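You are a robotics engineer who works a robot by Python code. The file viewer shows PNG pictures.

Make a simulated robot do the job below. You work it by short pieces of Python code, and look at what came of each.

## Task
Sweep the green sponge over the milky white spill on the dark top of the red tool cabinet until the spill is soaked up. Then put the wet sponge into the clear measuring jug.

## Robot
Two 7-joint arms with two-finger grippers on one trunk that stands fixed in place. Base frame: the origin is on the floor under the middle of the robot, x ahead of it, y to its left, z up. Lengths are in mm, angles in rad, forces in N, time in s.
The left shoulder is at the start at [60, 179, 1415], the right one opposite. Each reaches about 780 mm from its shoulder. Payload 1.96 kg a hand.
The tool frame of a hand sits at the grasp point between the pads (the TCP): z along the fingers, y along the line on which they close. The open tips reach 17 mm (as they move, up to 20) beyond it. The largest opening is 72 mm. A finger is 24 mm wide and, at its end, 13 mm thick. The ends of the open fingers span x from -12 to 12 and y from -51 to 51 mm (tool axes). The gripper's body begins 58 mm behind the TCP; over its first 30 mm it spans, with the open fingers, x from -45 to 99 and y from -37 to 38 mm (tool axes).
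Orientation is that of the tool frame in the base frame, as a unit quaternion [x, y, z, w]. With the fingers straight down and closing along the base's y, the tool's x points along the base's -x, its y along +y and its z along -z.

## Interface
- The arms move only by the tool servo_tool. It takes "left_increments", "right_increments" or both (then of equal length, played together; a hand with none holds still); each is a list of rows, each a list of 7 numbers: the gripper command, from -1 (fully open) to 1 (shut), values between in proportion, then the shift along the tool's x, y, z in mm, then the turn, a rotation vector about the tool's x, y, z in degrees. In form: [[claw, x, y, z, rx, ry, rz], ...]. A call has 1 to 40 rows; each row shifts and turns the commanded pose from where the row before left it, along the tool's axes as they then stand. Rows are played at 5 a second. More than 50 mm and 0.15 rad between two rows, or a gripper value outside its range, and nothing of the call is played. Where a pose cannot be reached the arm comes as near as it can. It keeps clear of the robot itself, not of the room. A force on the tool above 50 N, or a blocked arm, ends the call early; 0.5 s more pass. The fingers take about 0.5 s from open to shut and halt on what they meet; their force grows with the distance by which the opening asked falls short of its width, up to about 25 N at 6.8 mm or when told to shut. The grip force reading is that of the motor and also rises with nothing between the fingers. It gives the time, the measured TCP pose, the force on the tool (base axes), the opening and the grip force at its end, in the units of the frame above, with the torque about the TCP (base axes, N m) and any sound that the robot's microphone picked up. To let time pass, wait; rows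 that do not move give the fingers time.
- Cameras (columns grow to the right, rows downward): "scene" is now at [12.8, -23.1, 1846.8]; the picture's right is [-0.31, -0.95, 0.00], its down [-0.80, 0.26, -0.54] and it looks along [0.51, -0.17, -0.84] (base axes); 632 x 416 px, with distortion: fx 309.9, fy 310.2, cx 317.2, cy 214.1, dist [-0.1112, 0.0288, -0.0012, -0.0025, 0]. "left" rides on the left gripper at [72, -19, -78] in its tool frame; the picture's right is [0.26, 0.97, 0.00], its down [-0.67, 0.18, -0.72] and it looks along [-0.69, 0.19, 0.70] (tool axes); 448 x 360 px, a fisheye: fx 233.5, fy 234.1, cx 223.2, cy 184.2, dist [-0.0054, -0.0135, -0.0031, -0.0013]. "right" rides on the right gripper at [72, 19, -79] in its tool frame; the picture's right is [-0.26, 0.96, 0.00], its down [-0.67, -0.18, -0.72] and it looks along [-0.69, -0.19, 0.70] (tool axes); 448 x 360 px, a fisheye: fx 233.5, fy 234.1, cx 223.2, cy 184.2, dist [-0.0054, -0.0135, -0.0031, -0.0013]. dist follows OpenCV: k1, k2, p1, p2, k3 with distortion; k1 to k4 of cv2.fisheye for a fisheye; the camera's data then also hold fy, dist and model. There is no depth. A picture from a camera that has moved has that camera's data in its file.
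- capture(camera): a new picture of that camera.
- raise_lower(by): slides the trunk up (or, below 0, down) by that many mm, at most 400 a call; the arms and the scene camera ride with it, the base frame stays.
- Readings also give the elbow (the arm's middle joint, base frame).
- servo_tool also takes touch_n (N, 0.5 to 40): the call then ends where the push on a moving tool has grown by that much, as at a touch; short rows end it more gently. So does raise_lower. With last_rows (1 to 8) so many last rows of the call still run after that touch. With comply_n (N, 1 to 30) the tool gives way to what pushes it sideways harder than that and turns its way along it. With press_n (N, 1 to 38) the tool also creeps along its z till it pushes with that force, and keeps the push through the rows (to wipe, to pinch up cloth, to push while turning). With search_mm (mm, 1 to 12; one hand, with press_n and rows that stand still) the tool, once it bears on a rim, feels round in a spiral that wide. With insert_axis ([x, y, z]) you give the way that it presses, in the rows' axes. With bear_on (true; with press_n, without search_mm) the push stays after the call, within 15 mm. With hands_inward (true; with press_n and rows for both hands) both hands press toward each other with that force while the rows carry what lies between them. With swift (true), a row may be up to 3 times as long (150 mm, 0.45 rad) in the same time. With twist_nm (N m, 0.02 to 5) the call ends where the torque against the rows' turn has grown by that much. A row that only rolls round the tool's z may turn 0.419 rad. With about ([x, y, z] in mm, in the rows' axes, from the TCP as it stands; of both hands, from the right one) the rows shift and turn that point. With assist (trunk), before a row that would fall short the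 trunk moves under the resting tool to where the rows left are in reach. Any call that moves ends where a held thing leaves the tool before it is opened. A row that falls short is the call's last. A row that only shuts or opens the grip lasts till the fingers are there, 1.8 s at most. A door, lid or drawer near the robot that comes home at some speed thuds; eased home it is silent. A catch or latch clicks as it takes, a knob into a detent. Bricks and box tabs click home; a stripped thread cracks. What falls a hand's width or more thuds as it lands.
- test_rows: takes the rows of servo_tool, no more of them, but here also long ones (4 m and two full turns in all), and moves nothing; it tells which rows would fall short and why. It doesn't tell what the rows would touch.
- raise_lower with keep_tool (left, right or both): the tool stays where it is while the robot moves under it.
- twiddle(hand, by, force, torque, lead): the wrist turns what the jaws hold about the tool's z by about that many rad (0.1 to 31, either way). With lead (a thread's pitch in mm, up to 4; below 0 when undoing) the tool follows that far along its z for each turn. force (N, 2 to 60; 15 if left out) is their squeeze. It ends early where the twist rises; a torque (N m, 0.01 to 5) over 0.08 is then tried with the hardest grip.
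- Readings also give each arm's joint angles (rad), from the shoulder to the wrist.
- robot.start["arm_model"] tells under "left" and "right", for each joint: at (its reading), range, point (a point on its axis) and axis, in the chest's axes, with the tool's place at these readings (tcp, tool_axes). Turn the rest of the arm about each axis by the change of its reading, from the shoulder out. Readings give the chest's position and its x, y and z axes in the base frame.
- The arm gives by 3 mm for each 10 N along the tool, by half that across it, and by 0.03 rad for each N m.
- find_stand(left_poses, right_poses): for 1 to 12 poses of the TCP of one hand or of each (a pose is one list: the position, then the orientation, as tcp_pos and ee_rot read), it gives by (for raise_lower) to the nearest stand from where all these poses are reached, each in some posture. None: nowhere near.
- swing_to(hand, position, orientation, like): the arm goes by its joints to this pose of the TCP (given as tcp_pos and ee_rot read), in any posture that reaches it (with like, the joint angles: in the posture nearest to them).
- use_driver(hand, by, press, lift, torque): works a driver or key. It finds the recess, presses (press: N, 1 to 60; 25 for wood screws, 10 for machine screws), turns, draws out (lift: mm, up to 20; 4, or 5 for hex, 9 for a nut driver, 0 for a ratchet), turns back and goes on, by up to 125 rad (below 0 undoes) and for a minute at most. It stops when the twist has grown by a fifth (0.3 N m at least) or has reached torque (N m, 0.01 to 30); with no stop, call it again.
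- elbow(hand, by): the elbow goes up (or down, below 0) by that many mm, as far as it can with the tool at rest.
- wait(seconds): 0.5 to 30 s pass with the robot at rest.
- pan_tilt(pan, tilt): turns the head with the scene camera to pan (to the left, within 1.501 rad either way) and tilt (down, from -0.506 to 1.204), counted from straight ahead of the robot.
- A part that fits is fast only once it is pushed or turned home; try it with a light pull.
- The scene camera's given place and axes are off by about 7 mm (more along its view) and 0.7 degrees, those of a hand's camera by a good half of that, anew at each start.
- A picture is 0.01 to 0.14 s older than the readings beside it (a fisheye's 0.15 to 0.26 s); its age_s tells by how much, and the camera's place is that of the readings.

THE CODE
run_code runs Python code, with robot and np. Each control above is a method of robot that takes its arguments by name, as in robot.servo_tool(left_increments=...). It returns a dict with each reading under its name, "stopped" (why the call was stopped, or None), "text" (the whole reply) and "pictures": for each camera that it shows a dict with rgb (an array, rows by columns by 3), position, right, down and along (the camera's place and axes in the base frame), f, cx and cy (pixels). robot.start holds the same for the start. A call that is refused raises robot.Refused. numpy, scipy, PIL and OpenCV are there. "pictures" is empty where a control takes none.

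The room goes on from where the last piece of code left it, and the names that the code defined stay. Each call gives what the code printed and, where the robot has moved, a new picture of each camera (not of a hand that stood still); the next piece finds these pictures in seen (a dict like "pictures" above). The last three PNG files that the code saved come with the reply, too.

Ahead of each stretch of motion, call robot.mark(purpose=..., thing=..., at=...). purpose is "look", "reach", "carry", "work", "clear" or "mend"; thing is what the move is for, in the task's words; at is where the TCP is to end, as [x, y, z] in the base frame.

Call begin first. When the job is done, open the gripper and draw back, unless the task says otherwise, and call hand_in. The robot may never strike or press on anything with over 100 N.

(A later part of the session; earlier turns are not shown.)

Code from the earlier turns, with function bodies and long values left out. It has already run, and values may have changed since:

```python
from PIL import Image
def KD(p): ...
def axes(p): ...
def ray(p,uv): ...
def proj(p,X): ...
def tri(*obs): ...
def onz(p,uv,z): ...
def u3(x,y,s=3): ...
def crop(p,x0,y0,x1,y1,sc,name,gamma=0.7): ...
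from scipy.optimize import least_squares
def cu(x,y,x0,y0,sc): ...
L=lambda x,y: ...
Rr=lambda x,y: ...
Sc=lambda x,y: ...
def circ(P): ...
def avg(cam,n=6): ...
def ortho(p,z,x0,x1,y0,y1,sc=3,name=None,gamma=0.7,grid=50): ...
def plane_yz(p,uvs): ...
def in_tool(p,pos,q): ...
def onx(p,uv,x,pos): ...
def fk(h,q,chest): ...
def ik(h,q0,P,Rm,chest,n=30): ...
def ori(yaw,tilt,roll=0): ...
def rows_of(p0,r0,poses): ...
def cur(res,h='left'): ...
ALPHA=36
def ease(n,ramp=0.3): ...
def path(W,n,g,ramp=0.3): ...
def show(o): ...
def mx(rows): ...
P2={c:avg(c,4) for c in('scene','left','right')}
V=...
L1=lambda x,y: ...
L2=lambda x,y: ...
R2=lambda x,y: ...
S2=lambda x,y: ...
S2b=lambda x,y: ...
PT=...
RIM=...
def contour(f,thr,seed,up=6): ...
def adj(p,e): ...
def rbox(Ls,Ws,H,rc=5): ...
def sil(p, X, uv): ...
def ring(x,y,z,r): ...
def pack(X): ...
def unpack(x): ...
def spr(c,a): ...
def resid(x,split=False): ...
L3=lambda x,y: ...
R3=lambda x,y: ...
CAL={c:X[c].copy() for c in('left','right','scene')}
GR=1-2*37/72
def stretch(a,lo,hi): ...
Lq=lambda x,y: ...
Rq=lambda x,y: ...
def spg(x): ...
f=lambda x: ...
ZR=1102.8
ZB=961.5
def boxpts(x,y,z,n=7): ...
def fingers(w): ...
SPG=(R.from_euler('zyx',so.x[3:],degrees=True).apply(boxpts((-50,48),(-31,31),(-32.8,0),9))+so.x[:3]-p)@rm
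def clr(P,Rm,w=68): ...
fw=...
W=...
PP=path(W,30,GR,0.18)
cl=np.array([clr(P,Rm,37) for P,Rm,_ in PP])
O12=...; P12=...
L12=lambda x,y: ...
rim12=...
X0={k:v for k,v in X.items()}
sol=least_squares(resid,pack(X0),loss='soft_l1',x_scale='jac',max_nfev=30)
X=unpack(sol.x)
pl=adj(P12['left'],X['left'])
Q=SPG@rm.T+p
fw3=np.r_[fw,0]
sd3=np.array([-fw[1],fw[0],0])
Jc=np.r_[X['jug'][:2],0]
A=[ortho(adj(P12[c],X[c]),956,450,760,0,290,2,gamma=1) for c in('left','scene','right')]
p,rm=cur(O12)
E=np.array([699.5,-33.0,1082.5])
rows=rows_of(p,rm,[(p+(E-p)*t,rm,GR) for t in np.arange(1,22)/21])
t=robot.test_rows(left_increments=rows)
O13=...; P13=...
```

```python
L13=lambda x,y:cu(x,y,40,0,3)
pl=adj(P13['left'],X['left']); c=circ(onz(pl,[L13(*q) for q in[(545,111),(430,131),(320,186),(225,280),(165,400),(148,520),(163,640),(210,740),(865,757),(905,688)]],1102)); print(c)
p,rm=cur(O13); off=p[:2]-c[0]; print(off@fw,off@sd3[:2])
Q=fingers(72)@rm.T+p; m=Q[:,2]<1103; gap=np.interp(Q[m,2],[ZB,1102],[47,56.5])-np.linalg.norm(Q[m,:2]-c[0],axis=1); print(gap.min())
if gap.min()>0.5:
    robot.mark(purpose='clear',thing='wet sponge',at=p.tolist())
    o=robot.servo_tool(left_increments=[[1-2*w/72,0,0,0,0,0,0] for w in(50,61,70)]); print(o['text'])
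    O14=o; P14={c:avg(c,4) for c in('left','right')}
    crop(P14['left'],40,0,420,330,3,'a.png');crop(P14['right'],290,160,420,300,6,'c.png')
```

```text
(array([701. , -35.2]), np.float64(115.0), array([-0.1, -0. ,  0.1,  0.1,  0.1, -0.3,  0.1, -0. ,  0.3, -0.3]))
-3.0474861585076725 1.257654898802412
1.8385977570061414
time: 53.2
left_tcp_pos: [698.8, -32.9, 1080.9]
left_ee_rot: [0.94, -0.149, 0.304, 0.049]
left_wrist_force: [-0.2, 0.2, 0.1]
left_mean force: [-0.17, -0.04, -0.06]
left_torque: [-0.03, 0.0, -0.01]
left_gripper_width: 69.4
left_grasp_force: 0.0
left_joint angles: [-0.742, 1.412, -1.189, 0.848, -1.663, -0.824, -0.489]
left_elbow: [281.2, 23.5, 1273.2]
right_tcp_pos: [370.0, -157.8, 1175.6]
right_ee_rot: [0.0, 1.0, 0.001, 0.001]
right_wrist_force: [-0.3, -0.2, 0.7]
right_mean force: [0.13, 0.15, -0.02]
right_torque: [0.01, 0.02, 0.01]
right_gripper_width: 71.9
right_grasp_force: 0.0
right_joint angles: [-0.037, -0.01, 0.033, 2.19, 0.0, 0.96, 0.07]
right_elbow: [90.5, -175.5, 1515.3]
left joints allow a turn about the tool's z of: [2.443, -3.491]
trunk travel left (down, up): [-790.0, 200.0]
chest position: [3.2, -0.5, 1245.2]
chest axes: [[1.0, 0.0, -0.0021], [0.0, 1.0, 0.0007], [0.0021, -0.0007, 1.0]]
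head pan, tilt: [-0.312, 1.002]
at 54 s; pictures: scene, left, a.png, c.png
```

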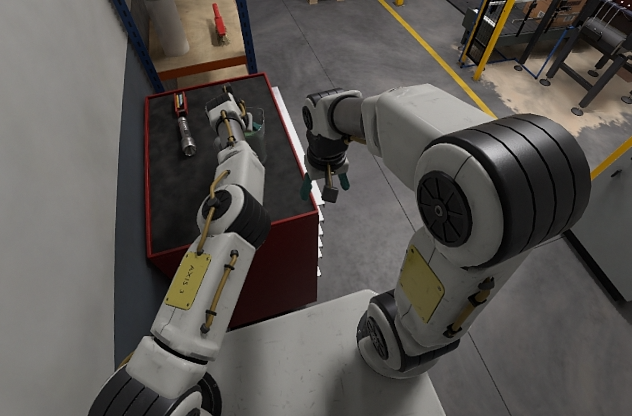

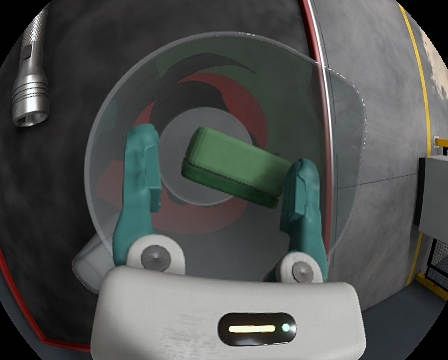

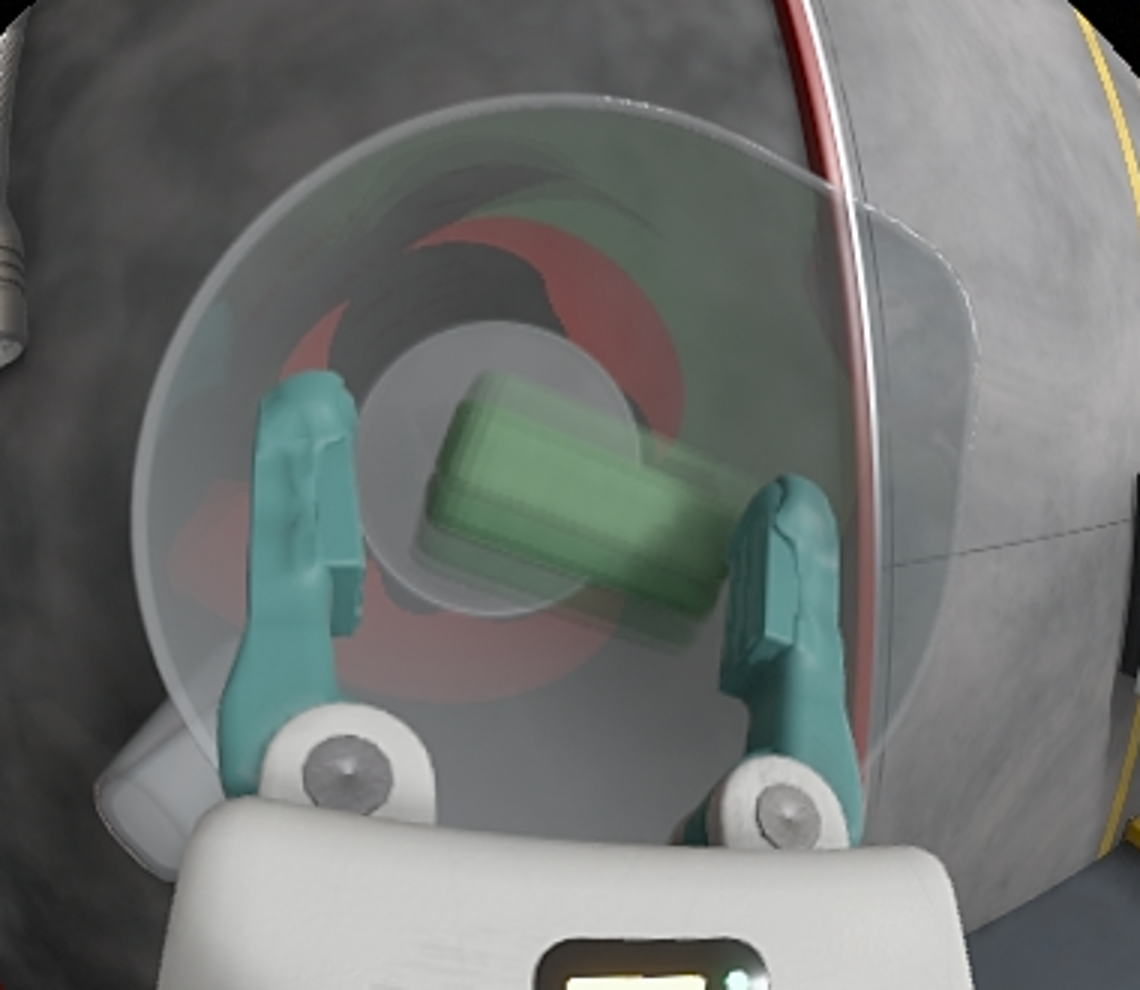

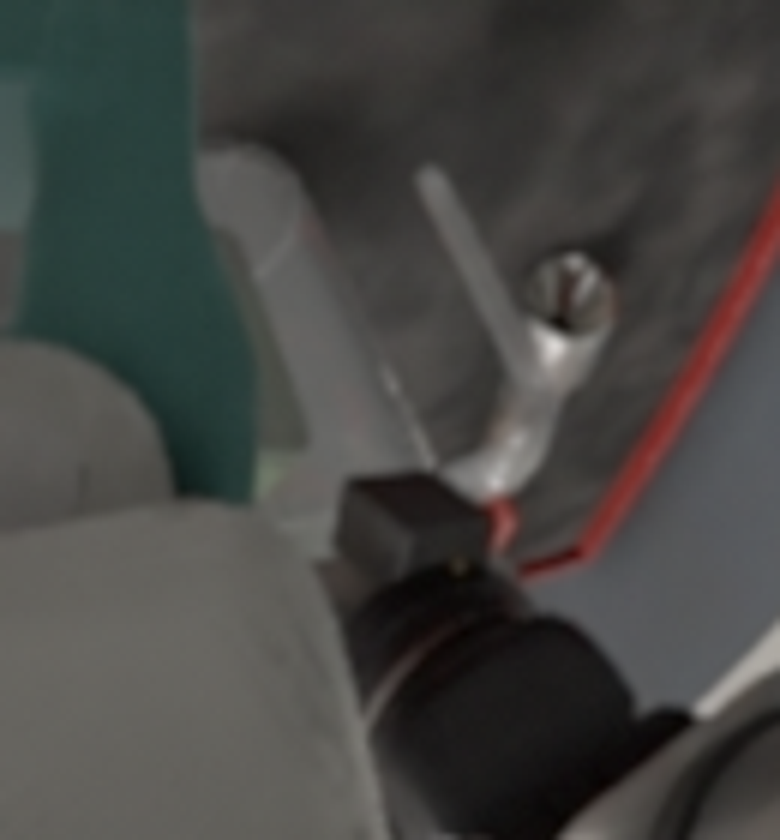

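```python
p,rm=cur(O14); g70=1-2*70/72
W=[[*p,-18,ALPHA,180],[p[0]-1,p[1],1130,-18,ALPHA,180],[672,-23,1180,-18,ALPHA,180],[590,8,1205,-18,ALPHA,180]]
PP=[(P,rm,g70 if P[2]<1150 else -1) for P,_,_ in path(W,12,g70,0.35)]; rows=rows_of(p,rm,PP); print(mx(rows))
t=robot.test_rows(left_increments=rows); print(t['text'])
if 'every row' in t['text']:
    robot.mark(purpose='clear',thing='clear measuring jug',at=[590,8,1205])
    o=robot.servo_tool(left_increments=rows); show(o)
    o=robot.wait(seconds=1.5)
    P15={c:avg(c,4) for c in('left','right','scene')}
    crop(P15['left'],0,0,448,300,3,'a.png')
    a=np.hstack([P2['scene']['rgb'][60:270,135:335],P15['scene']['rgb'][60:270,135:335]]); crop({'rgb':a},0,0,400,210,4,'b.png')
    crop(P15['right'],280,70,448,300,5,'c.png')
```

```text
(np.float64(25.64323226910053), np.float64(0.0))
every row is in reach
stopped None t 56.5
  left_tcp_pos [591.4, 7.3, 1206.6]
  left_ee_rot [0.94, -0.149, 0.304, 0.049]
  left_wrist_force [1.0, -0.3, -0.4]
  left_torque [0.0, -0.04, -0.01]
  left_gripper_width 69.4
  left_grasp_force 0.1
  left_joint angles [-1.18, 0.97, -1.374, 1.58, -1.745, -0.913, -0.782]
  left_elbow [181.6, -19.1, 1392.1]
  right_tcp_pos [370.0, -157.8, 1175.6]
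  chest position [2.7, -0.6, 1245.2]
at 58 s; pictures: scene, left, a.png, b.png, c.png
```

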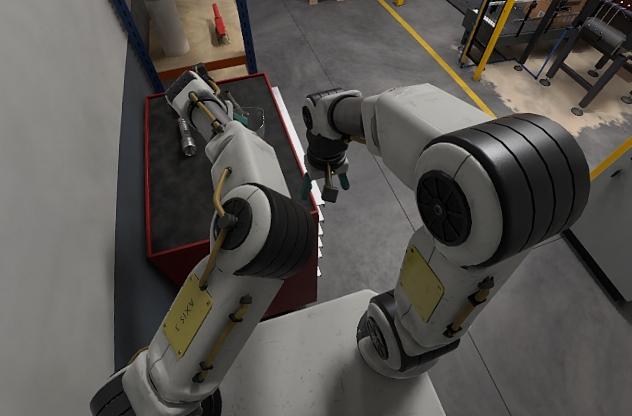

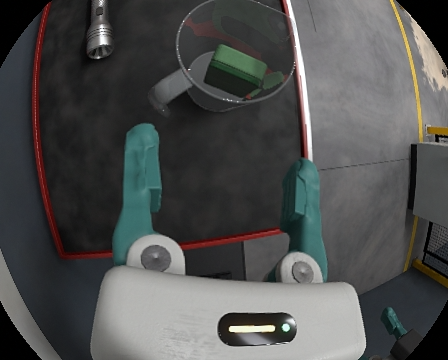

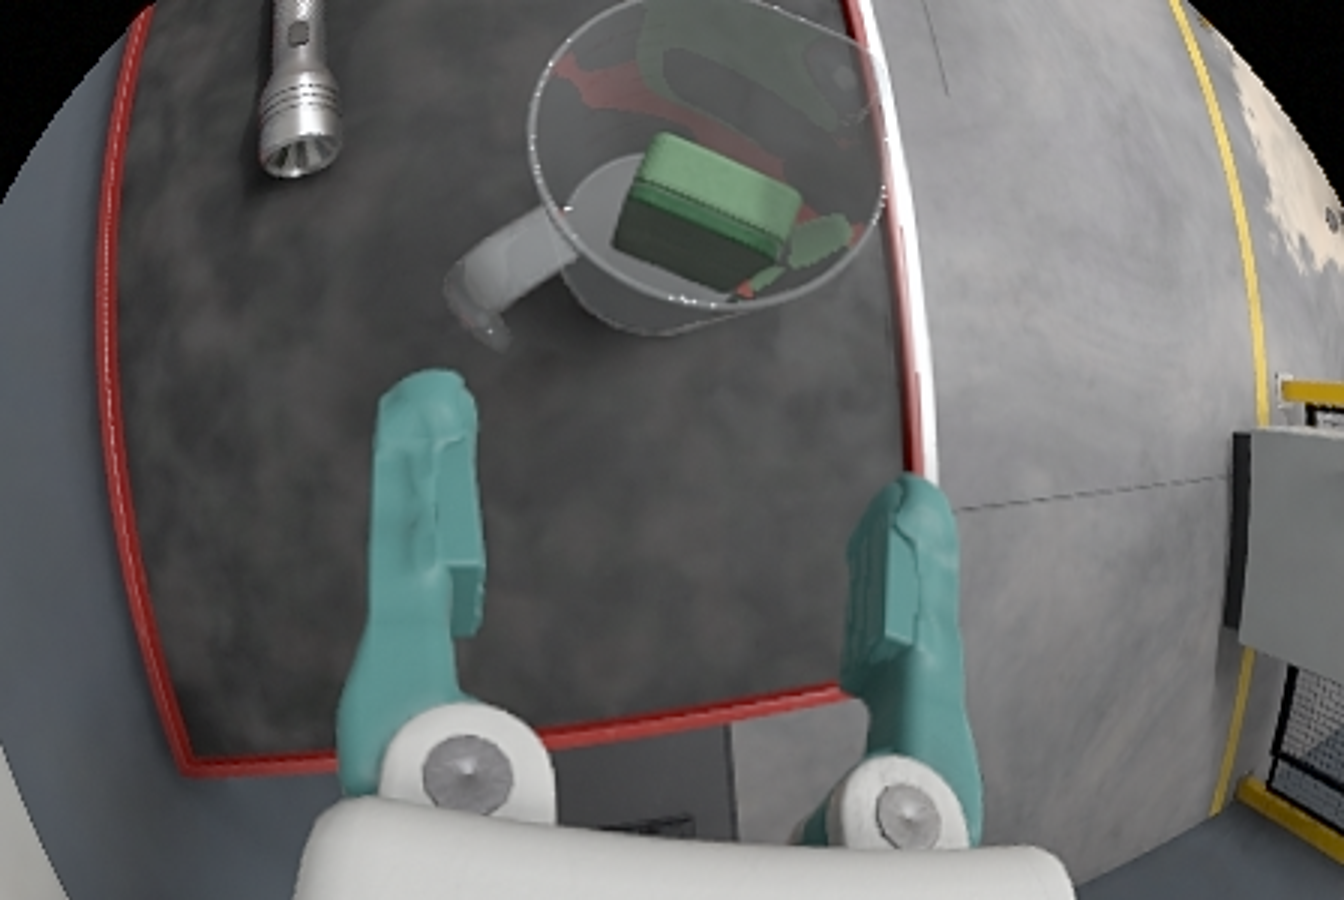

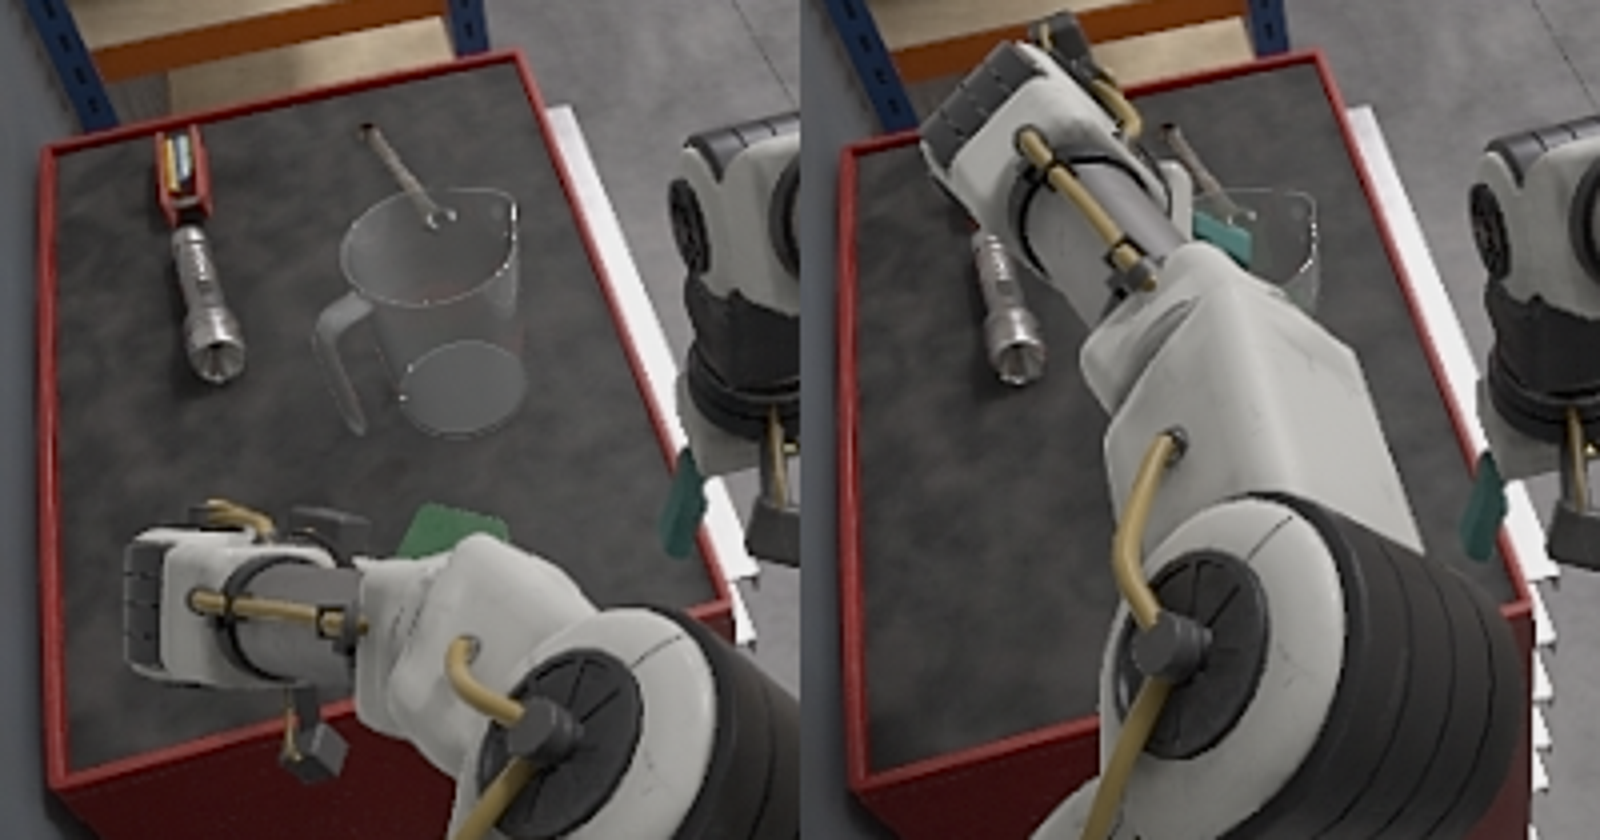

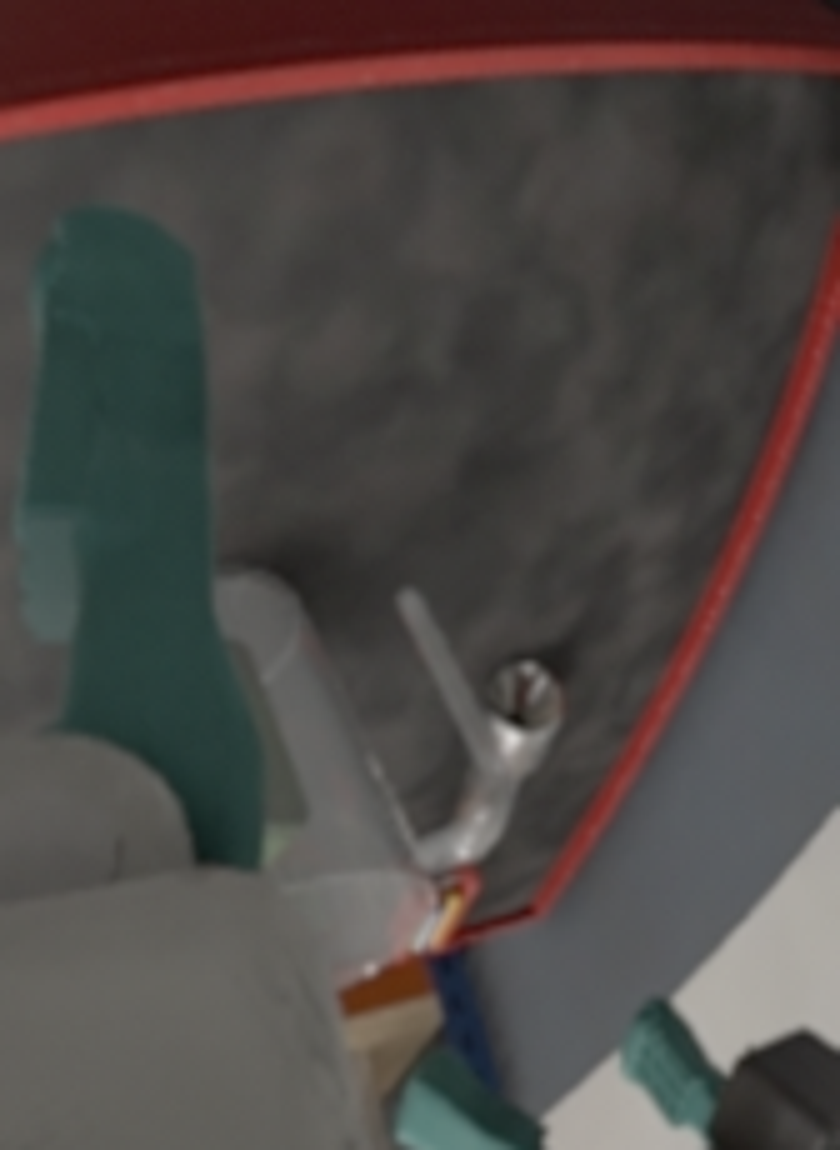

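Request:
hand_in()

```text
Handed in.
```

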